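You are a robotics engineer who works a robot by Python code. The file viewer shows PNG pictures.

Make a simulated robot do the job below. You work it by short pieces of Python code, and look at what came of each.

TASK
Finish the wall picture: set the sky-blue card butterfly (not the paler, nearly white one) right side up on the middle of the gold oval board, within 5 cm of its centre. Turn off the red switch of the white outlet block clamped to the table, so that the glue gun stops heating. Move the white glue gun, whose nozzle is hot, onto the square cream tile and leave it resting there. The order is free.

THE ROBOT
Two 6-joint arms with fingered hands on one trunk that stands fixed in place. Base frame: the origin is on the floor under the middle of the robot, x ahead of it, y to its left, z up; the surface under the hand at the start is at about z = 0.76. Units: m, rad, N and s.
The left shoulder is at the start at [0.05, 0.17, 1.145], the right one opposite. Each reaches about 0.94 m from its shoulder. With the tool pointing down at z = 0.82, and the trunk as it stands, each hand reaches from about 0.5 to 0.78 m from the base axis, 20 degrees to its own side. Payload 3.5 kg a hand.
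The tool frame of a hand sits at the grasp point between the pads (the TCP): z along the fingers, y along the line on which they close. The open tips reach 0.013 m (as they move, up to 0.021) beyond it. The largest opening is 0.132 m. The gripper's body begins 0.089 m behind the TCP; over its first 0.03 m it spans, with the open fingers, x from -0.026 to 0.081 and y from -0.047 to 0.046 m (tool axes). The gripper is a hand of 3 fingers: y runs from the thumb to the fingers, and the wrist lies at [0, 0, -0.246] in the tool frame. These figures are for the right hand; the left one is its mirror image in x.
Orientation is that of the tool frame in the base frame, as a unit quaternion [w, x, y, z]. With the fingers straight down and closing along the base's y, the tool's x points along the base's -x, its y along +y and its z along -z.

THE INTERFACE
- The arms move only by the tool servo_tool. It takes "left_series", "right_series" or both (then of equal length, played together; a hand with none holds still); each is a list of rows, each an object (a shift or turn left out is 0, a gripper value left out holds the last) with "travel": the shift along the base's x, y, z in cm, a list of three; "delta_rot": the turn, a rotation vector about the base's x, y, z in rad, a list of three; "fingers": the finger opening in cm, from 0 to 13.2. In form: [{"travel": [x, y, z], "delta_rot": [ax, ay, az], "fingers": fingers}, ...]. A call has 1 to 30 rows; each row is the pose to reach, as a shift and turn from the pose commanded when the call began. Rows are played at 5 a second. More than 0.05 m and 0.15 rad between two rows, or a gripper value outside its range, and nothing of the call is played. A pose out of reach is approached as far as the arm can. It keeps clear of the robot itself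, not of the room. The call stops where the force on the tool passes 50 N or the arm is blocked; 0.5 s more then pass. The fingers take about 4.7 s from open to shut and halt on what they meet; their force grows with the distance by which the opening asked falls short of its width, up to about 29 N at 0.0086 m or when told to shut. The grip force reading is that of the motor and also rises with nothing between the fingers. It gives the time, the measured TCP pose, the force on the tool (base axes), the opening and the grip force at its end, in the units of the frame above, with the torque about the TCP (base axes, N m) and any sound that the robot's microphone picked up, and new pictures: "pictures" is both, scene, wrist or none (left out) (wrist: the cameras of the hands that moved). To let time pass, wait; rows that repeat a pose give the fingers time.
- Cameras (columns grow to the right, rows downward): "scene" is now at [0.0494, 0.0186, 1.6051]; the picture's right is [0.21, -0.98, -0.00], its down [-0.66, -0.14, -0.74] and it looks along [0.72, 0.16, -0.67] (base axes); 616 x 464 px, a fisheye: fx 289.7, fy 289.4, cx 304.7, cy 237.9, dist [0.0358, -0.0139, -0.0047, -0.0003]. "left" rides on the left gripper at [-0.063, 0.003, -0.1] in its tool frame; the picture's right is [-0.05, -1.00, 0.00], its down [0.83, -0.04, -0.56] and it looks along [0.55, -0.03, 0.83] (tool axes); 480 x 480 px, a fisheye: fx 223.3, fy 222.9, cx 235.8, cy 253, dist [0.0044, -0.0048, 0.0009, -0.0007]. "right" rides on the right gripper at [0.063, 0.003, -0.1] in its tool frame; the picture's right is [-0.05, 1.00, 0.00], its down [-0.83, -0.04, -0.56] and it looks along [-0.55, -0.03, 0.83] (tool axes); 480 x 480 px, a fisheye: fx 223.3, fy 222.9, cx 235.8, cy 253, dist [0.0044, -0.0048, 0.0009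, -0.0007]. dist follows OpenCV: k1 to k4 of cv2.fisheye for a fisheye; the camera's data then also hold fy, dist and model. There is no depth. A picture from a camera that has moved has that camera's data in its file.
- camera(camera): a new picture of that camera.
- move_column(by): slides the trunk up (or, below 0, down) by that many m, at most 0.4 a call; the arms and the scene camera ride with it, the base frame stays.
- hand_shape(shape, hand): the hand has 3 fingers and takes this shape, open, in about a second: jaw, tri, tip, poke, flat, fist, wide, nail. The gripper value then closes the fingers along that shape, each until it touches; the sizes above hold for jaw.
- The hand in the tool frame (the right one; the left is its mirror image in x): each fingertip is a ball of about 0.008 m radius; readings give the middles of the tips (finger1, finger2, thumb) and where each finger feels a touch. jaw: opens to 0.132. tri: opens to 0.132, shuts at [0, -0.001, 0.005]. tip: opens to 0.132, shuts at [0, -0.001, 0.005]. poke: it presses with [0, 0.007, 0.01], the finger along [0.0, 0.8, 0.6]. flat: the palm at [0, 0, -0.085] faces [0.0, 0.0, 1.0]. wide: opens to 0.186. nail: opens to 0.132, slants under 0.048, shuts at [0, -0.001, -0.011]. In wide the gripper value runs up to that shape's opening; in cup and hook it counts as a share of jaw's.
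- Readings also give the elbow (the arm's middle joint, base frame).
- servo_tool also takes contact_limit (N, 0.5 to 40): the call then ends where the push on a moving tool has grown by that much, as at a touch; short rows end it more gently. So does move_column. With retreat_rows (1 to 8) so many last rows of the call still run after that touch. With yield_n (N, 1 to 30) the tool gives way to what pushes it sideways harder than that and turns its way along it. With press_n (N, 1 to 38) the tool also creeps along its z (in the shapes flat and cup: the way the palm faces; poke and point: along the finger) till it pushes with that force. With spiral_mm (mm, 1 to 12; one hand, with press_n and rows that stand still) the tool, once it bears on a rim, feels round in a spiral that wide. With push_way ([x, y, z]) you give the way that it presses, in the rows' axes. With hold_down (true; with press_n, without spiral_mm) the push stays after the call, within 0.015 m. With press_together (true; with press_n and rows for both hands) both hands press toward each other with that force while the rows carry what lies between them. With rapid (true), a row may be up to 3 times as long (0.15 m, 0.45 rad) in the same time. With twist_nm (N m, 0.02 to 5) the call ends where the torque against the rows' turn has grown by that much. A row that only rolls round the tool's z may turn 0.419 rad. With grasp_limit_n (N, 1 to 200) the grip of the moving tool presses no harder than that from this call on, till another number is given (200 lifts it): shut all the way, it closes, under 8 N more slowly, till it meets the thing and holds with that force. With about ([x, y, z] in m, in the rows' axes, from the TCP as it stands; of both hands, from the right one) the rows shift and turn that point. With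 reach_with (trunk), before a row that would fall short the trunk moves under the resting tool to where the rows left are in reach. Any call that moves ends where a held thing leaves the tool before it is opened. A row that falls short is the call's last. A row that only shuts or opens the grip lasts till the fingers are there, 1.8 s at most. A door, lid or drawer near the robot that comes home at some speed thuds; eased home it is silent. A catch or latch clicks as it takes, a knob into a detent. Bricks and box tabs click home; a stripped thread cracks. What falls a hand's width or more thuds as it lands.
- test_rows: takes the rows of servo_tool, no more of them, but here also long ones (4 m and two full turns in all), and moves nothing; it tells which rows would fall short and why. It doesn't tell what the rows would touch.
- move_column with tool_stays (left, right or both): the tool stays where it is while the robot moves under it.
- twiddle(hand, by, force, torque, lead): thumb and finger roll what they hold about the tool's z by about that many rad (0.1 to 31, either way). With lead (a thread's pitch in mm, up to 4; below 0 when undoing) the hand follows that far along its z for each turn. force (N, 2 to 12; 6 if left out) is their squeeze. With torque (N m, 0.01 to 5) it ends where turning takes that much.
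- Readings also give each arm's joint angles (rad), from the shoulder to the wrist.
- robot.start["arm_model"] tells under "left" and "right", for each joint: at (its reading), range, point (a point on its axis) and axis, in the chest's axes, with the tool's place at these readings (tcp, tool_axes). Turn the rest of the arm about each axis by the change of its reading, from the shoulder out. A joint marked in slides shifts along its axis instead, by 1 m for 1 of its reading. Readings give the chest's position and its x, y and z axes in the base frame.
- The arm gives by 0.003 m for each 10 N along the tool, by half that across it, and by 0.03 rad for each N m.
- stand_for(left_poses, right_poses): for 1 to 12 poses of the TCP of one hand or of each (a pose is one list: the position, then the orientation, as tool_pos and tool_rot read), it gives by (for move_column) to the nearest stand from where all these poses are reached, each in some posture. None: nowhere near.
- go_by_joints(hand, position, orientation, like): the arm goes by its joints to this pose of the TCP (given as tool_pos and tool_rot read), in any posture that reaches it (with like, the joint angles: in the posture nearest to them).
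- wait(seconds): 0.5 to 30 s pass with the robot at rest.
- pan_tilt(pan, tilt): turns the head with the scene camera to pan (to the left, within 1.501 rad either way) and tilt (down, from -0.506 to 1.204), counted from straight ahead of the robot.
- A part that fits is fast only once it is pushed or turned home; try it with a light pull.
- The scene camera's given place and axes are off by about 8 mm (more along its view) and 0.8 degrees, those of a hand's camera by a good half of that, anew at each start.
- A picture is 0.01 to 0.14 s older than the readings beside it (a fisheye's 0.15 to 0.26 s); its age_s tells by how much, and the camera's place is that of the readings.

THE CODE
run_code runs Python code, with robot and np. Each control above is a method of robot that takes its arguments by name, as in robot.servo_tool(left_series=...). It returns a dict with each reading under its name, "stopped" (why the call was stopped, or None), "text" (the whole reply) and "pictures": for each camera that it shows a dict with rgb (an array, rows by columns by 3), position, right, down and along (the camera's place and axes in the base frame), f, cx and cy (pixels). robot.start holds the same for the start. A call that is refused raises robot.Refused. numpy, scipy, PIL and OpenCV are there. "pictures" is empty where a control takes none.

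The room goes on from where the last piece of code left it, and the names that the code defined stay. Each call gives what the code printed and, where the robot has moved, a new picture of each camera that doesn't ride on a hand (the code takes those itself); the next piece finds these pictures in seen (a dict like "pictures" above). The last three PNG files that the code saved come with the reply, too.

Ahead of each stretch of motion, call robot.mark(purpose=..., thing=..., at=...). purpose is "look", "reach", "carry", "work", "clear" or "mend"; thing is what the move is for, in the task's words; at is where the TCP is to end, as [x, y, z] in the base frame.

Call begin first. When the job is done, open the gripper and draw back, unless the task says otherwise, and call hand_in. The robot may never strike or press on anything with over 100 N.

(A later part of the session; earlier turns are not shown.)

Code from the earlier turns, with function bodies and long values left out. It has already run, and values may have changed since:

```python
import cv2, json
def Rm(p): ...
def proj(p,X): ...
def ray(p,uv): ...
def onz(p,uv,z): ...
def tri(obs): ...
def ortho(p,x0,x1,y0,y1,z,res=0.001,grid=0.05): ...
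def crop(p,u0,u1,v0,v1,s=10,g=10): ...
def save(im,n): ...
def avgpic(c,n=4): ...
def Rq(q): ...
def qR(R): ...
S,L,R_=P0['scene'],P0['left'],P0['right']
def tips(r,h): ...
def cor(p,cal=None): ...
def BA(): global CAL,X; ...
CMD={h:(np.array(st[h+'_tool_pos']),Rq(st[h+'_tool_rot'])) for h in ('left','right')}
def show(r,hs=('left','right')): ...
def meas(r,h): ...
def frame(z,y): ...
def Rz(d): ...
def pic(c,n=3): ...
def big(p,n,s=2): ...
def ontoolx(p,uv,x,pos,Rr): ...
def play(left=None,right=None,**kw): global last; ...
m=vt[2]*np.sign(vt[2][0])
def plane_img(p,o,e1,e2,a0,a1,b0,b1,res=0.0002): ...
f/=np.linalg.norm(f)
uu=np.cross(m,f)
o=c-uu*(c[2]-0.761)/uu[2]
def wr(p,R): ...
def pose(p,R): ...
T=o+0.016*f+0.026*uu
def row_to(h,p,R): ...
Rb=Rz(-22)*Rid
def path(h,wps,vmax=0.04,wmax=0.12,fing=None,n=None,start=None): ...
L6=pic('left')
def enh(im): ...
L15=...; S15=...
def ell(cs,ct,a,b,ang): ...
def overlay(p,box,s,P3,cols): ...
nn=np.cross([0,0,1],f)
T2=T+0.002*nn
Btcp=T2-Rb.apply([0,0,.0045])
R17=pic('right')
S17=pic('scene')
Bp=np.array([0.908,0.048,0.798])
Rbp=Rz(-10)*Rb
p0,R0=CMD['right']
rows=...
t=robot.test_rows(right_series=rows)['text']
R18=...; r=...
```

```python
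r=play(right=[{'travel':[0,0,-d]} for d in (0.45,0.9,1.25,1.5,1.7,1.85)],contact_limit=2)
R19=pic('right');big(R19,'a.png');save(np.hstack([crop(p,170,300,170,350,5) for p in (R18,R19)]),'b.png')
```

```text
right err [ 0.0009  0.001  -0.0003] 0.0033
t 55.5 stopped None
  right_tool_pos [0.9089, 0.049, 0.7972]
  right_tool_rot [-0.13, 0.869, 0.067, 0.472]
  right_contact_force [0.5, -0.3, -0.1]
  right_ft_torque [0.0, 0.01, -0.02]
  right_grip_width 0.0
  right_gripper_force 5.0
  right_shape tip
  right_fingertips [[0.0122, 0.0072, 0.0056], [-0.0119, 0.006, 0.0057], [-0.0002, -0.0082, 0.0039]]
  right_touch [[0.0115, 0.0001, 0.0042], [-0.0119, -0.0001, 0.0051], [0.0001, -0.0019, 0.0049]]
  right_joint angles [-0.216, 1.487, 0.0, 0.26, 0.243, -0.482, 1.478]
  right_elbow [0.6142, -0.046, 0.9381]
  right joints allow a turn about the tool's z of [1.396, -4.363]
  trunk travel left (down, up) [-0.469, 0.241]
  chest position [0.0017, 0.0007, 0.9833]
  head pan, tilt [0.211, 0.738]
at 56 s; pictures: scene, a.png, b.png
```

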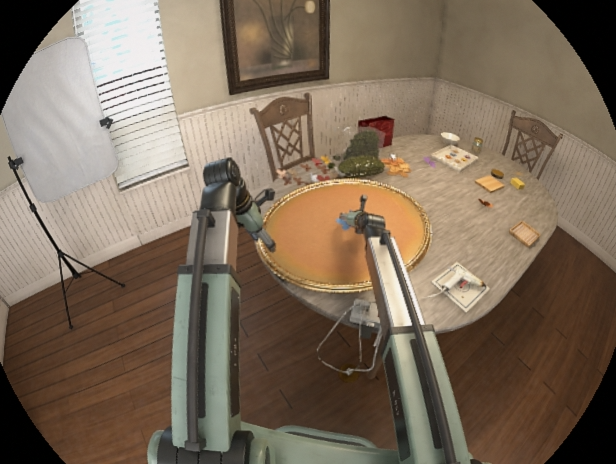

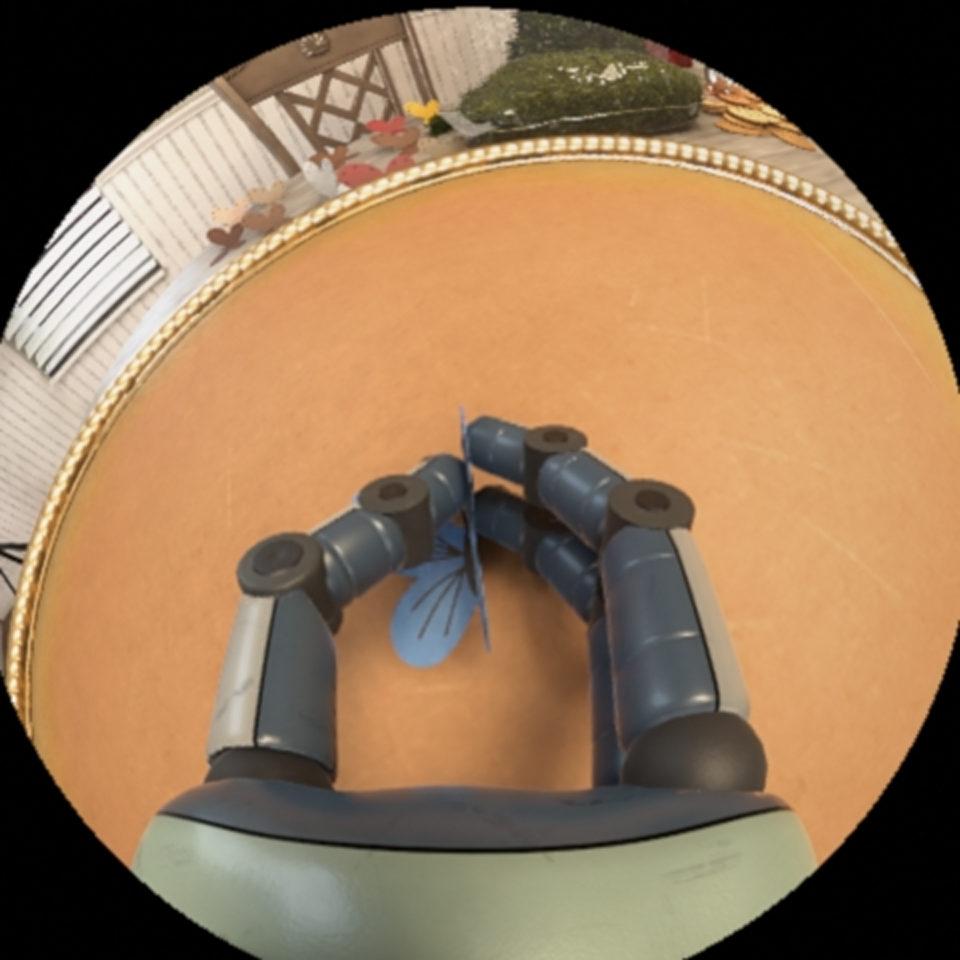

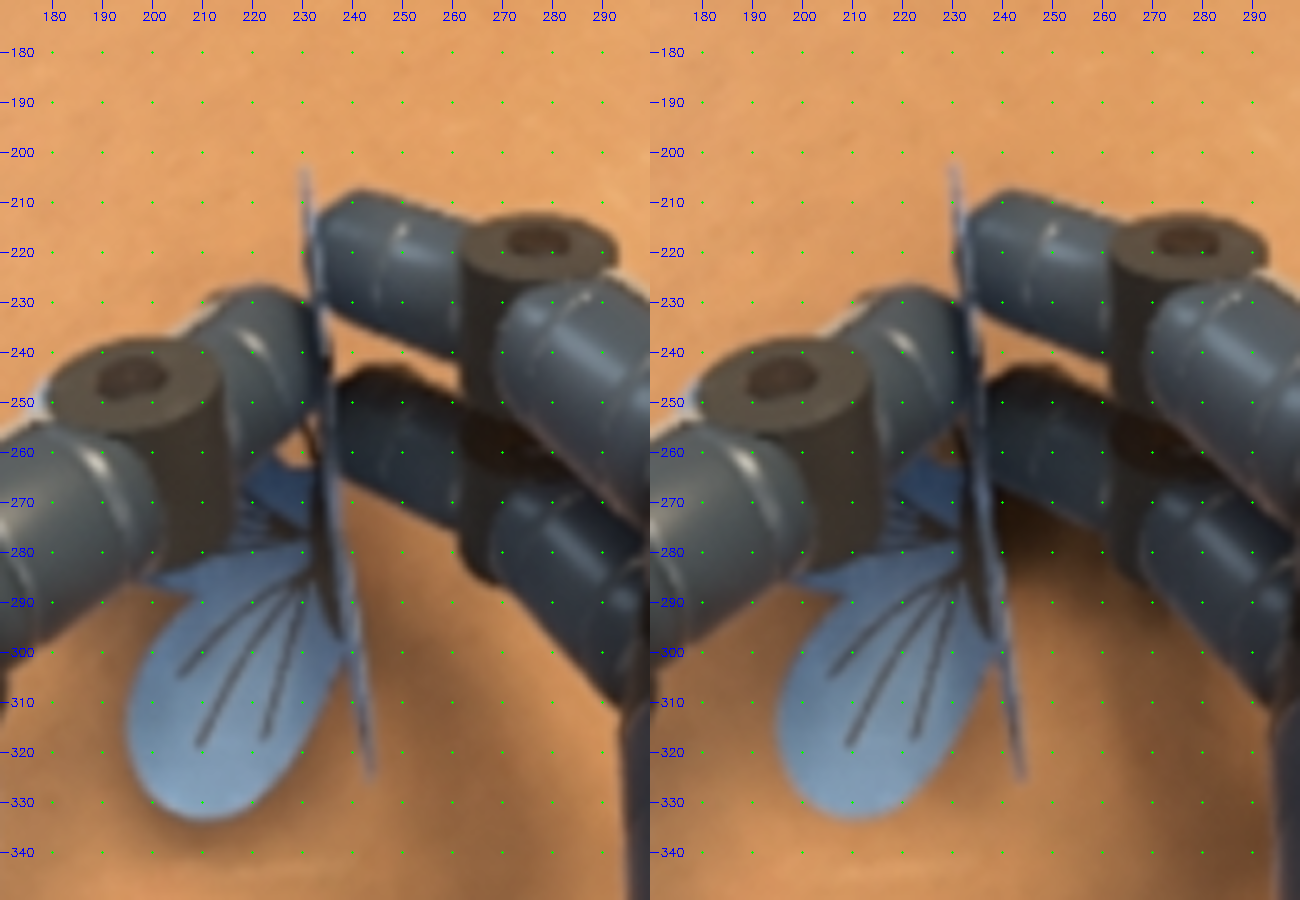

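```python
end=np.array([0.77,-0.10,0.93])
robot.mark(purpose='clear',thing='sky-blue card butterfly',at=end.tolist())
r=play(right=[{'fingers':3.4}])
R20=pic('right');big(R20,'a.png')
p0,R0=CMD['right']
rows=path('right',[(p0+[-0.012,-0.007,0.025],R0),(p0+[-0.045,-0.025,0.07],R0),(end,R0)],vmax=0.025)
for i,rw in enumerate(rows):
    if i>=3: rw['fingers']=7.0
t=robot.test_rows(right_series=rows)['text'];print(len(rows),t)
if t.startswith('every') and 'right_touch' not in r and r['right_grip_width']>0.025:
    r=play(right=rows)
    R21=pic('right');big(R21,'b.png')
    S21=pic('scene');save(crop(S21,240,540,160,380,4,20),'c.png')
```

```text
right err [ 0.001   0.001  -0.0003] 0.0033
t 56.7 stopped None
  right_tool_pos [0.909, 0.049, 0.7972]
  right_tool_rot [-0.13, 0.869, 0.067, 0.472]
  right_contact_force [-0.1, -0.3, 0.0]
  right_mean force [0.18, 0.01, 0.04]
  right_ft_torque [0.0, -0.02, 0.03]
  right_grip_width 0.0343
  right_gripper_force 0.0
  right_shape tip
  right_fingertips [[0.0119, 0.0257, 0.0053], [-0.0121, 0.0244, 0.0047], [-0.0002, -0.0266, 0.0041]]
  right_joint angles [-0.216, 1.487, 0.0, 0.26, 0.243, -0.48, 1.478]
  right_elbow [0.6142, -0.046, 0.9381]
  right joints allow a turn about the tool's z of [1.396, -4.363]
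  trunk travel left (down, up) [-0.469, 0.241]
  chest position [0.0017, 0.0007, 0.9833]
  head pan, tilt [0.211, 0.738]
13 every row is in reach
right fingertips at the last pose, as now bent (base frame): [[0.787, -0.123, 0.933], [0.774, -0.123, 0.913], [0.768, -0.074, 0.932]]
right err [ 0.0002 -0.0012 -0.0008] 0.0033
t 59.9 stopped None
  right_tool_pos [0.7702, -0.1012, 0.9292]
  right_tool_rot [-0.13, 0.869, 0.067, 0.472]
  right_contact_force [-0.3, -0.1, 0.2]
  right_ft_torque [-0.04, -0.01, -0.02]
  right_grip_width 0.0688
  right_gripper_force 0.0
  right_shape tip
  right_fingertips [[0.0124, 0.0426, 0.0049], [-0.0113, 0.0436, 0.0051], [0.0001, -0.0439, 0.0038]]
  right_joint angles [0.005, 1.712, 0.0, 0.106, 0.44, -0.766, 1.248]
  right_elbow [0.4745, -0.1745, 1.0437]
  right joints allow a turn about the tool's z of [1.745, -4.189]
  trunk travel left (down, up) [-0.469, 0.241]
  chest position [0.0016, 0.0006, 0.9833]
  head pan, tilt [0.211, 0.738]
at 60 s; pictures: scene, a.png, b.png, c.png
```

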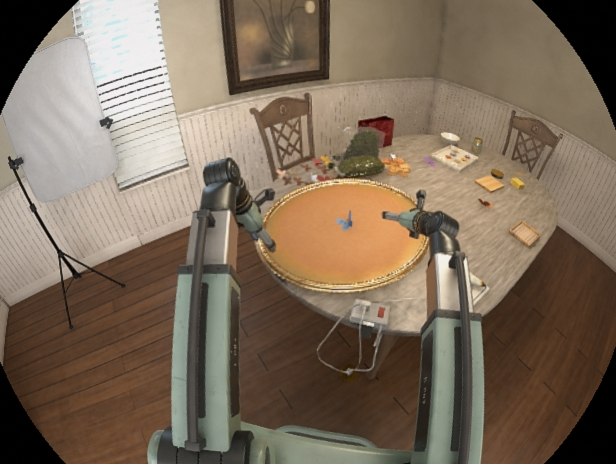

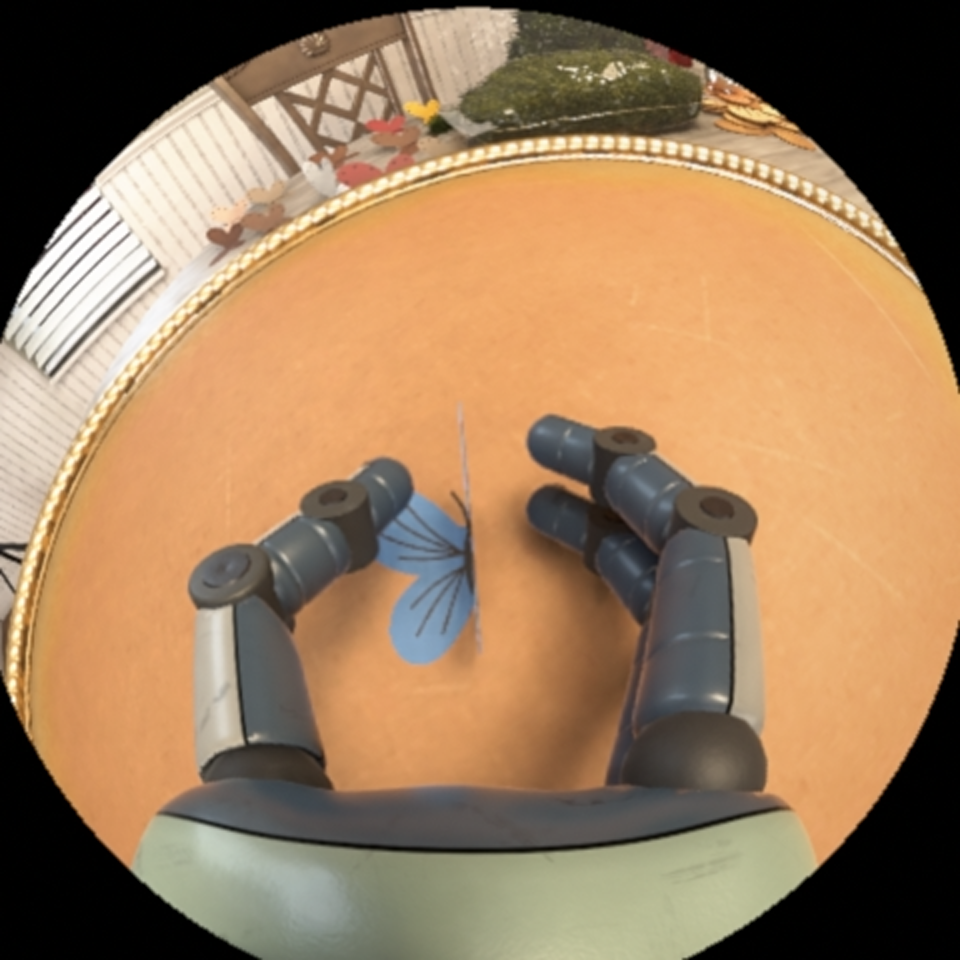

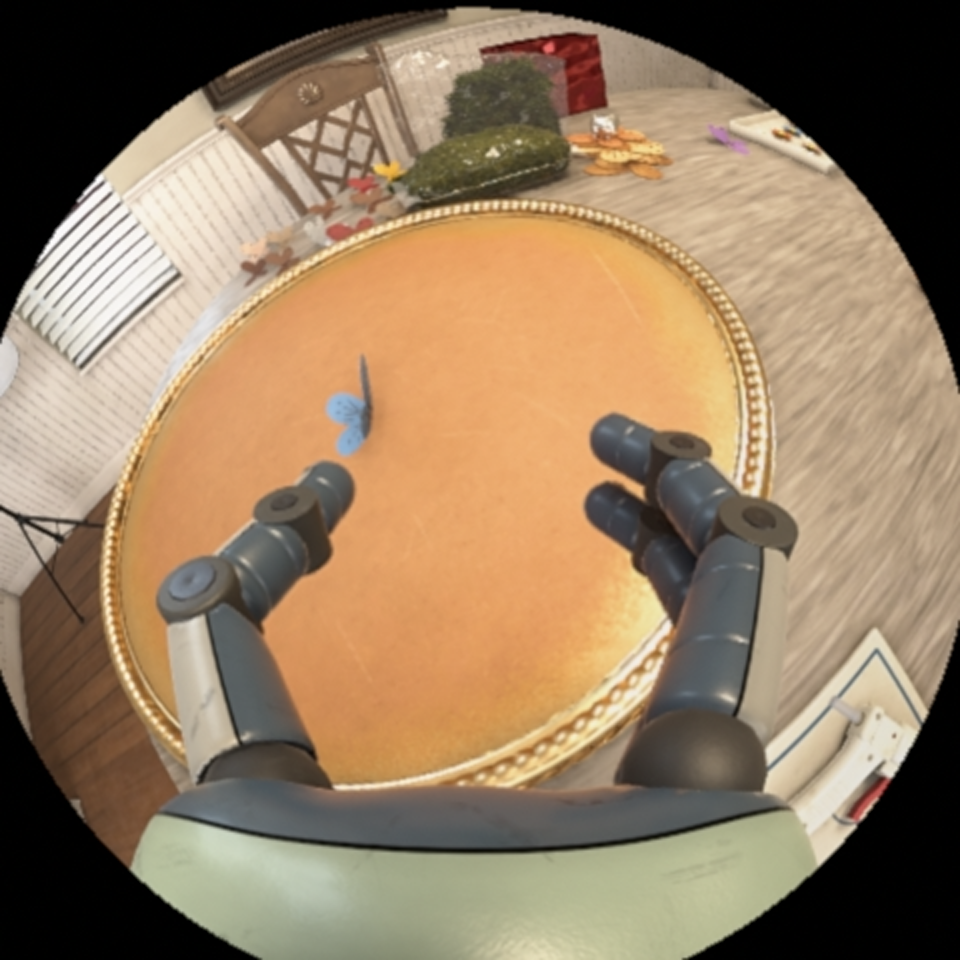

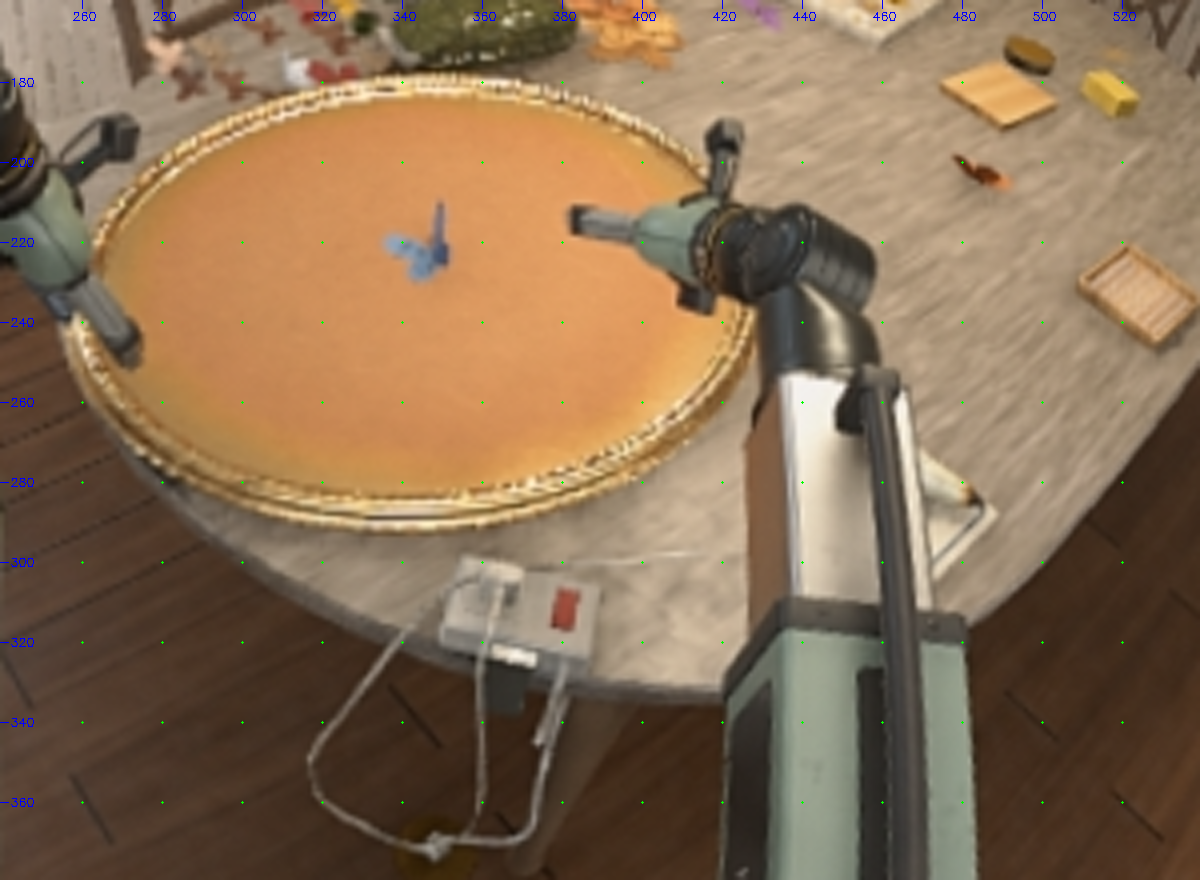

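```python
im=ortho(cor(S15),0.5,1.3,-0.35,0.45,0.77,0.001,0);hsv=cv2.cvtColor(im,cv2.COLOR_RGB2HSV)
mk=((hsv[...,0]>8)&(hsv[...,0]<25)&(hsv[...,1]>105)&(hsv[...,2]>150)).astype(np.uint8)
mk=cv2.morphologyEx(mk,cv2.MORPH_OPEN,np.ones((21,21),np.uint8))
cn=max(cv2.findContours(mk,cv2.RETR_EXTERNAL,cv2.CHAIN_APPROX_NONE)[0],key=cv2.contourArea);e=cv2.fitEllipse(cn)
bc=np.array([1.3-e[0][1]*.001,0.45-e[0][0]*.001])
im2=ortho(cor(S21),0.5,1.3,-0.35,0.45,0.77,0.001,0);cv2.ellipse(im2,e,(0,255,0),1);cv2.circle(im2,(int(e[0][0]),int(e[0][1])),50,(255,0,0),1);save(im2,'a.png')
for n,b in (('scene',onz(cor(S21),(347.5,223),0.77)),('right',onz(cor(R21),(182.5,210),0.77))): print(n,b,bc,np.linalg.norm(b[:2]-bc))
L21=pic('left')
save(np.hstack([ortho(cor(p),0.46,0.57,-0.125,-0.04,0.795,0.00025,0.02) for p in (L,L6,L15,L21)]),'b.png')
```

```text
scene [0.89729378 0.05495665 0.77      ] [0.90068988 0.04867551] 0.007140469053191069
right [0.89195584 0.05160191 0.77      ] [0.90068988 0.04867551] 0.009211256172050963
at 60 s; pictures: a.png, b.png
```

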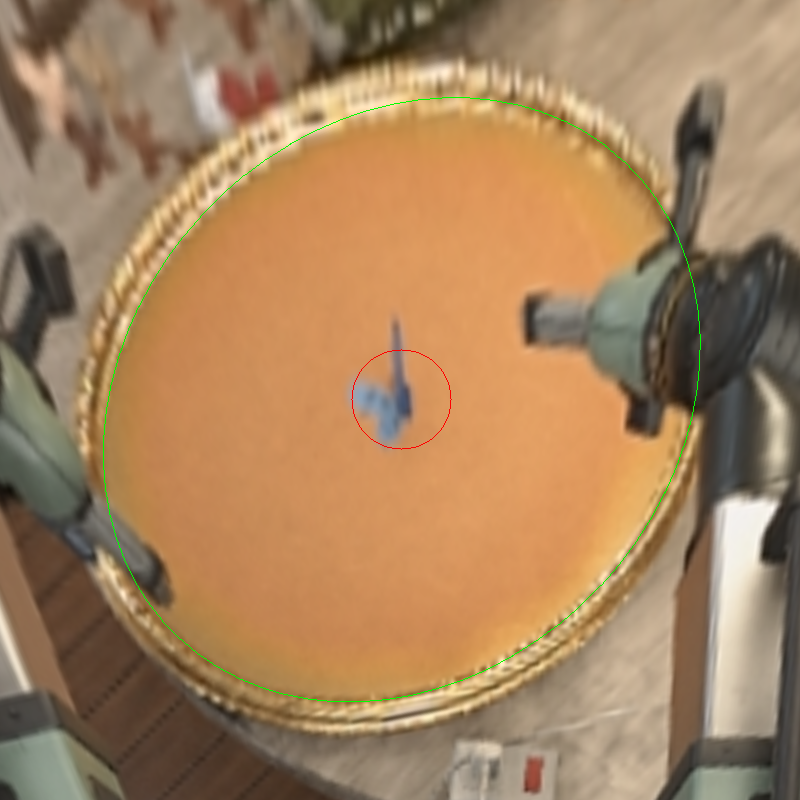

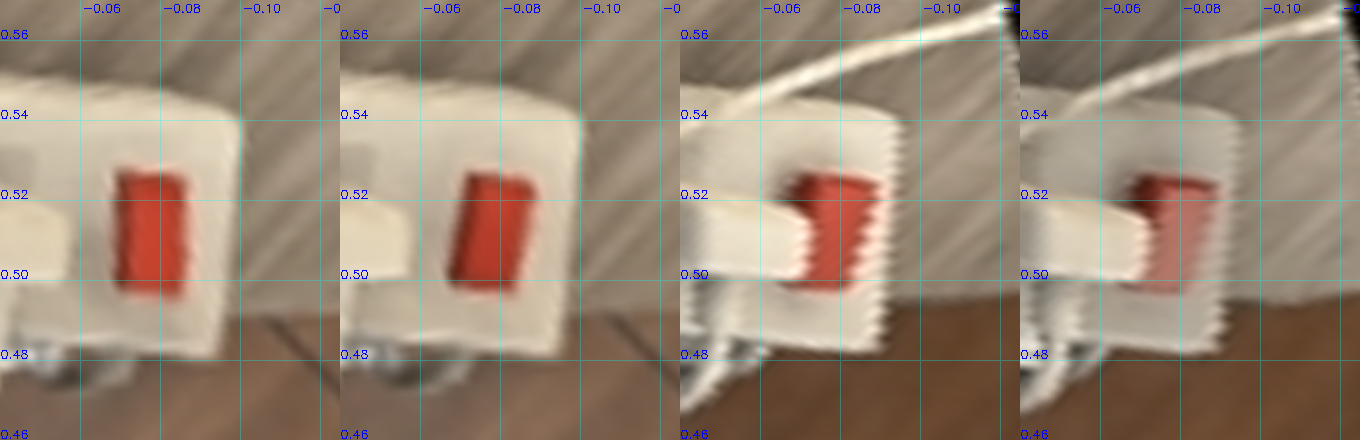

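Request:
hand_in()

```text
Handed in.
```

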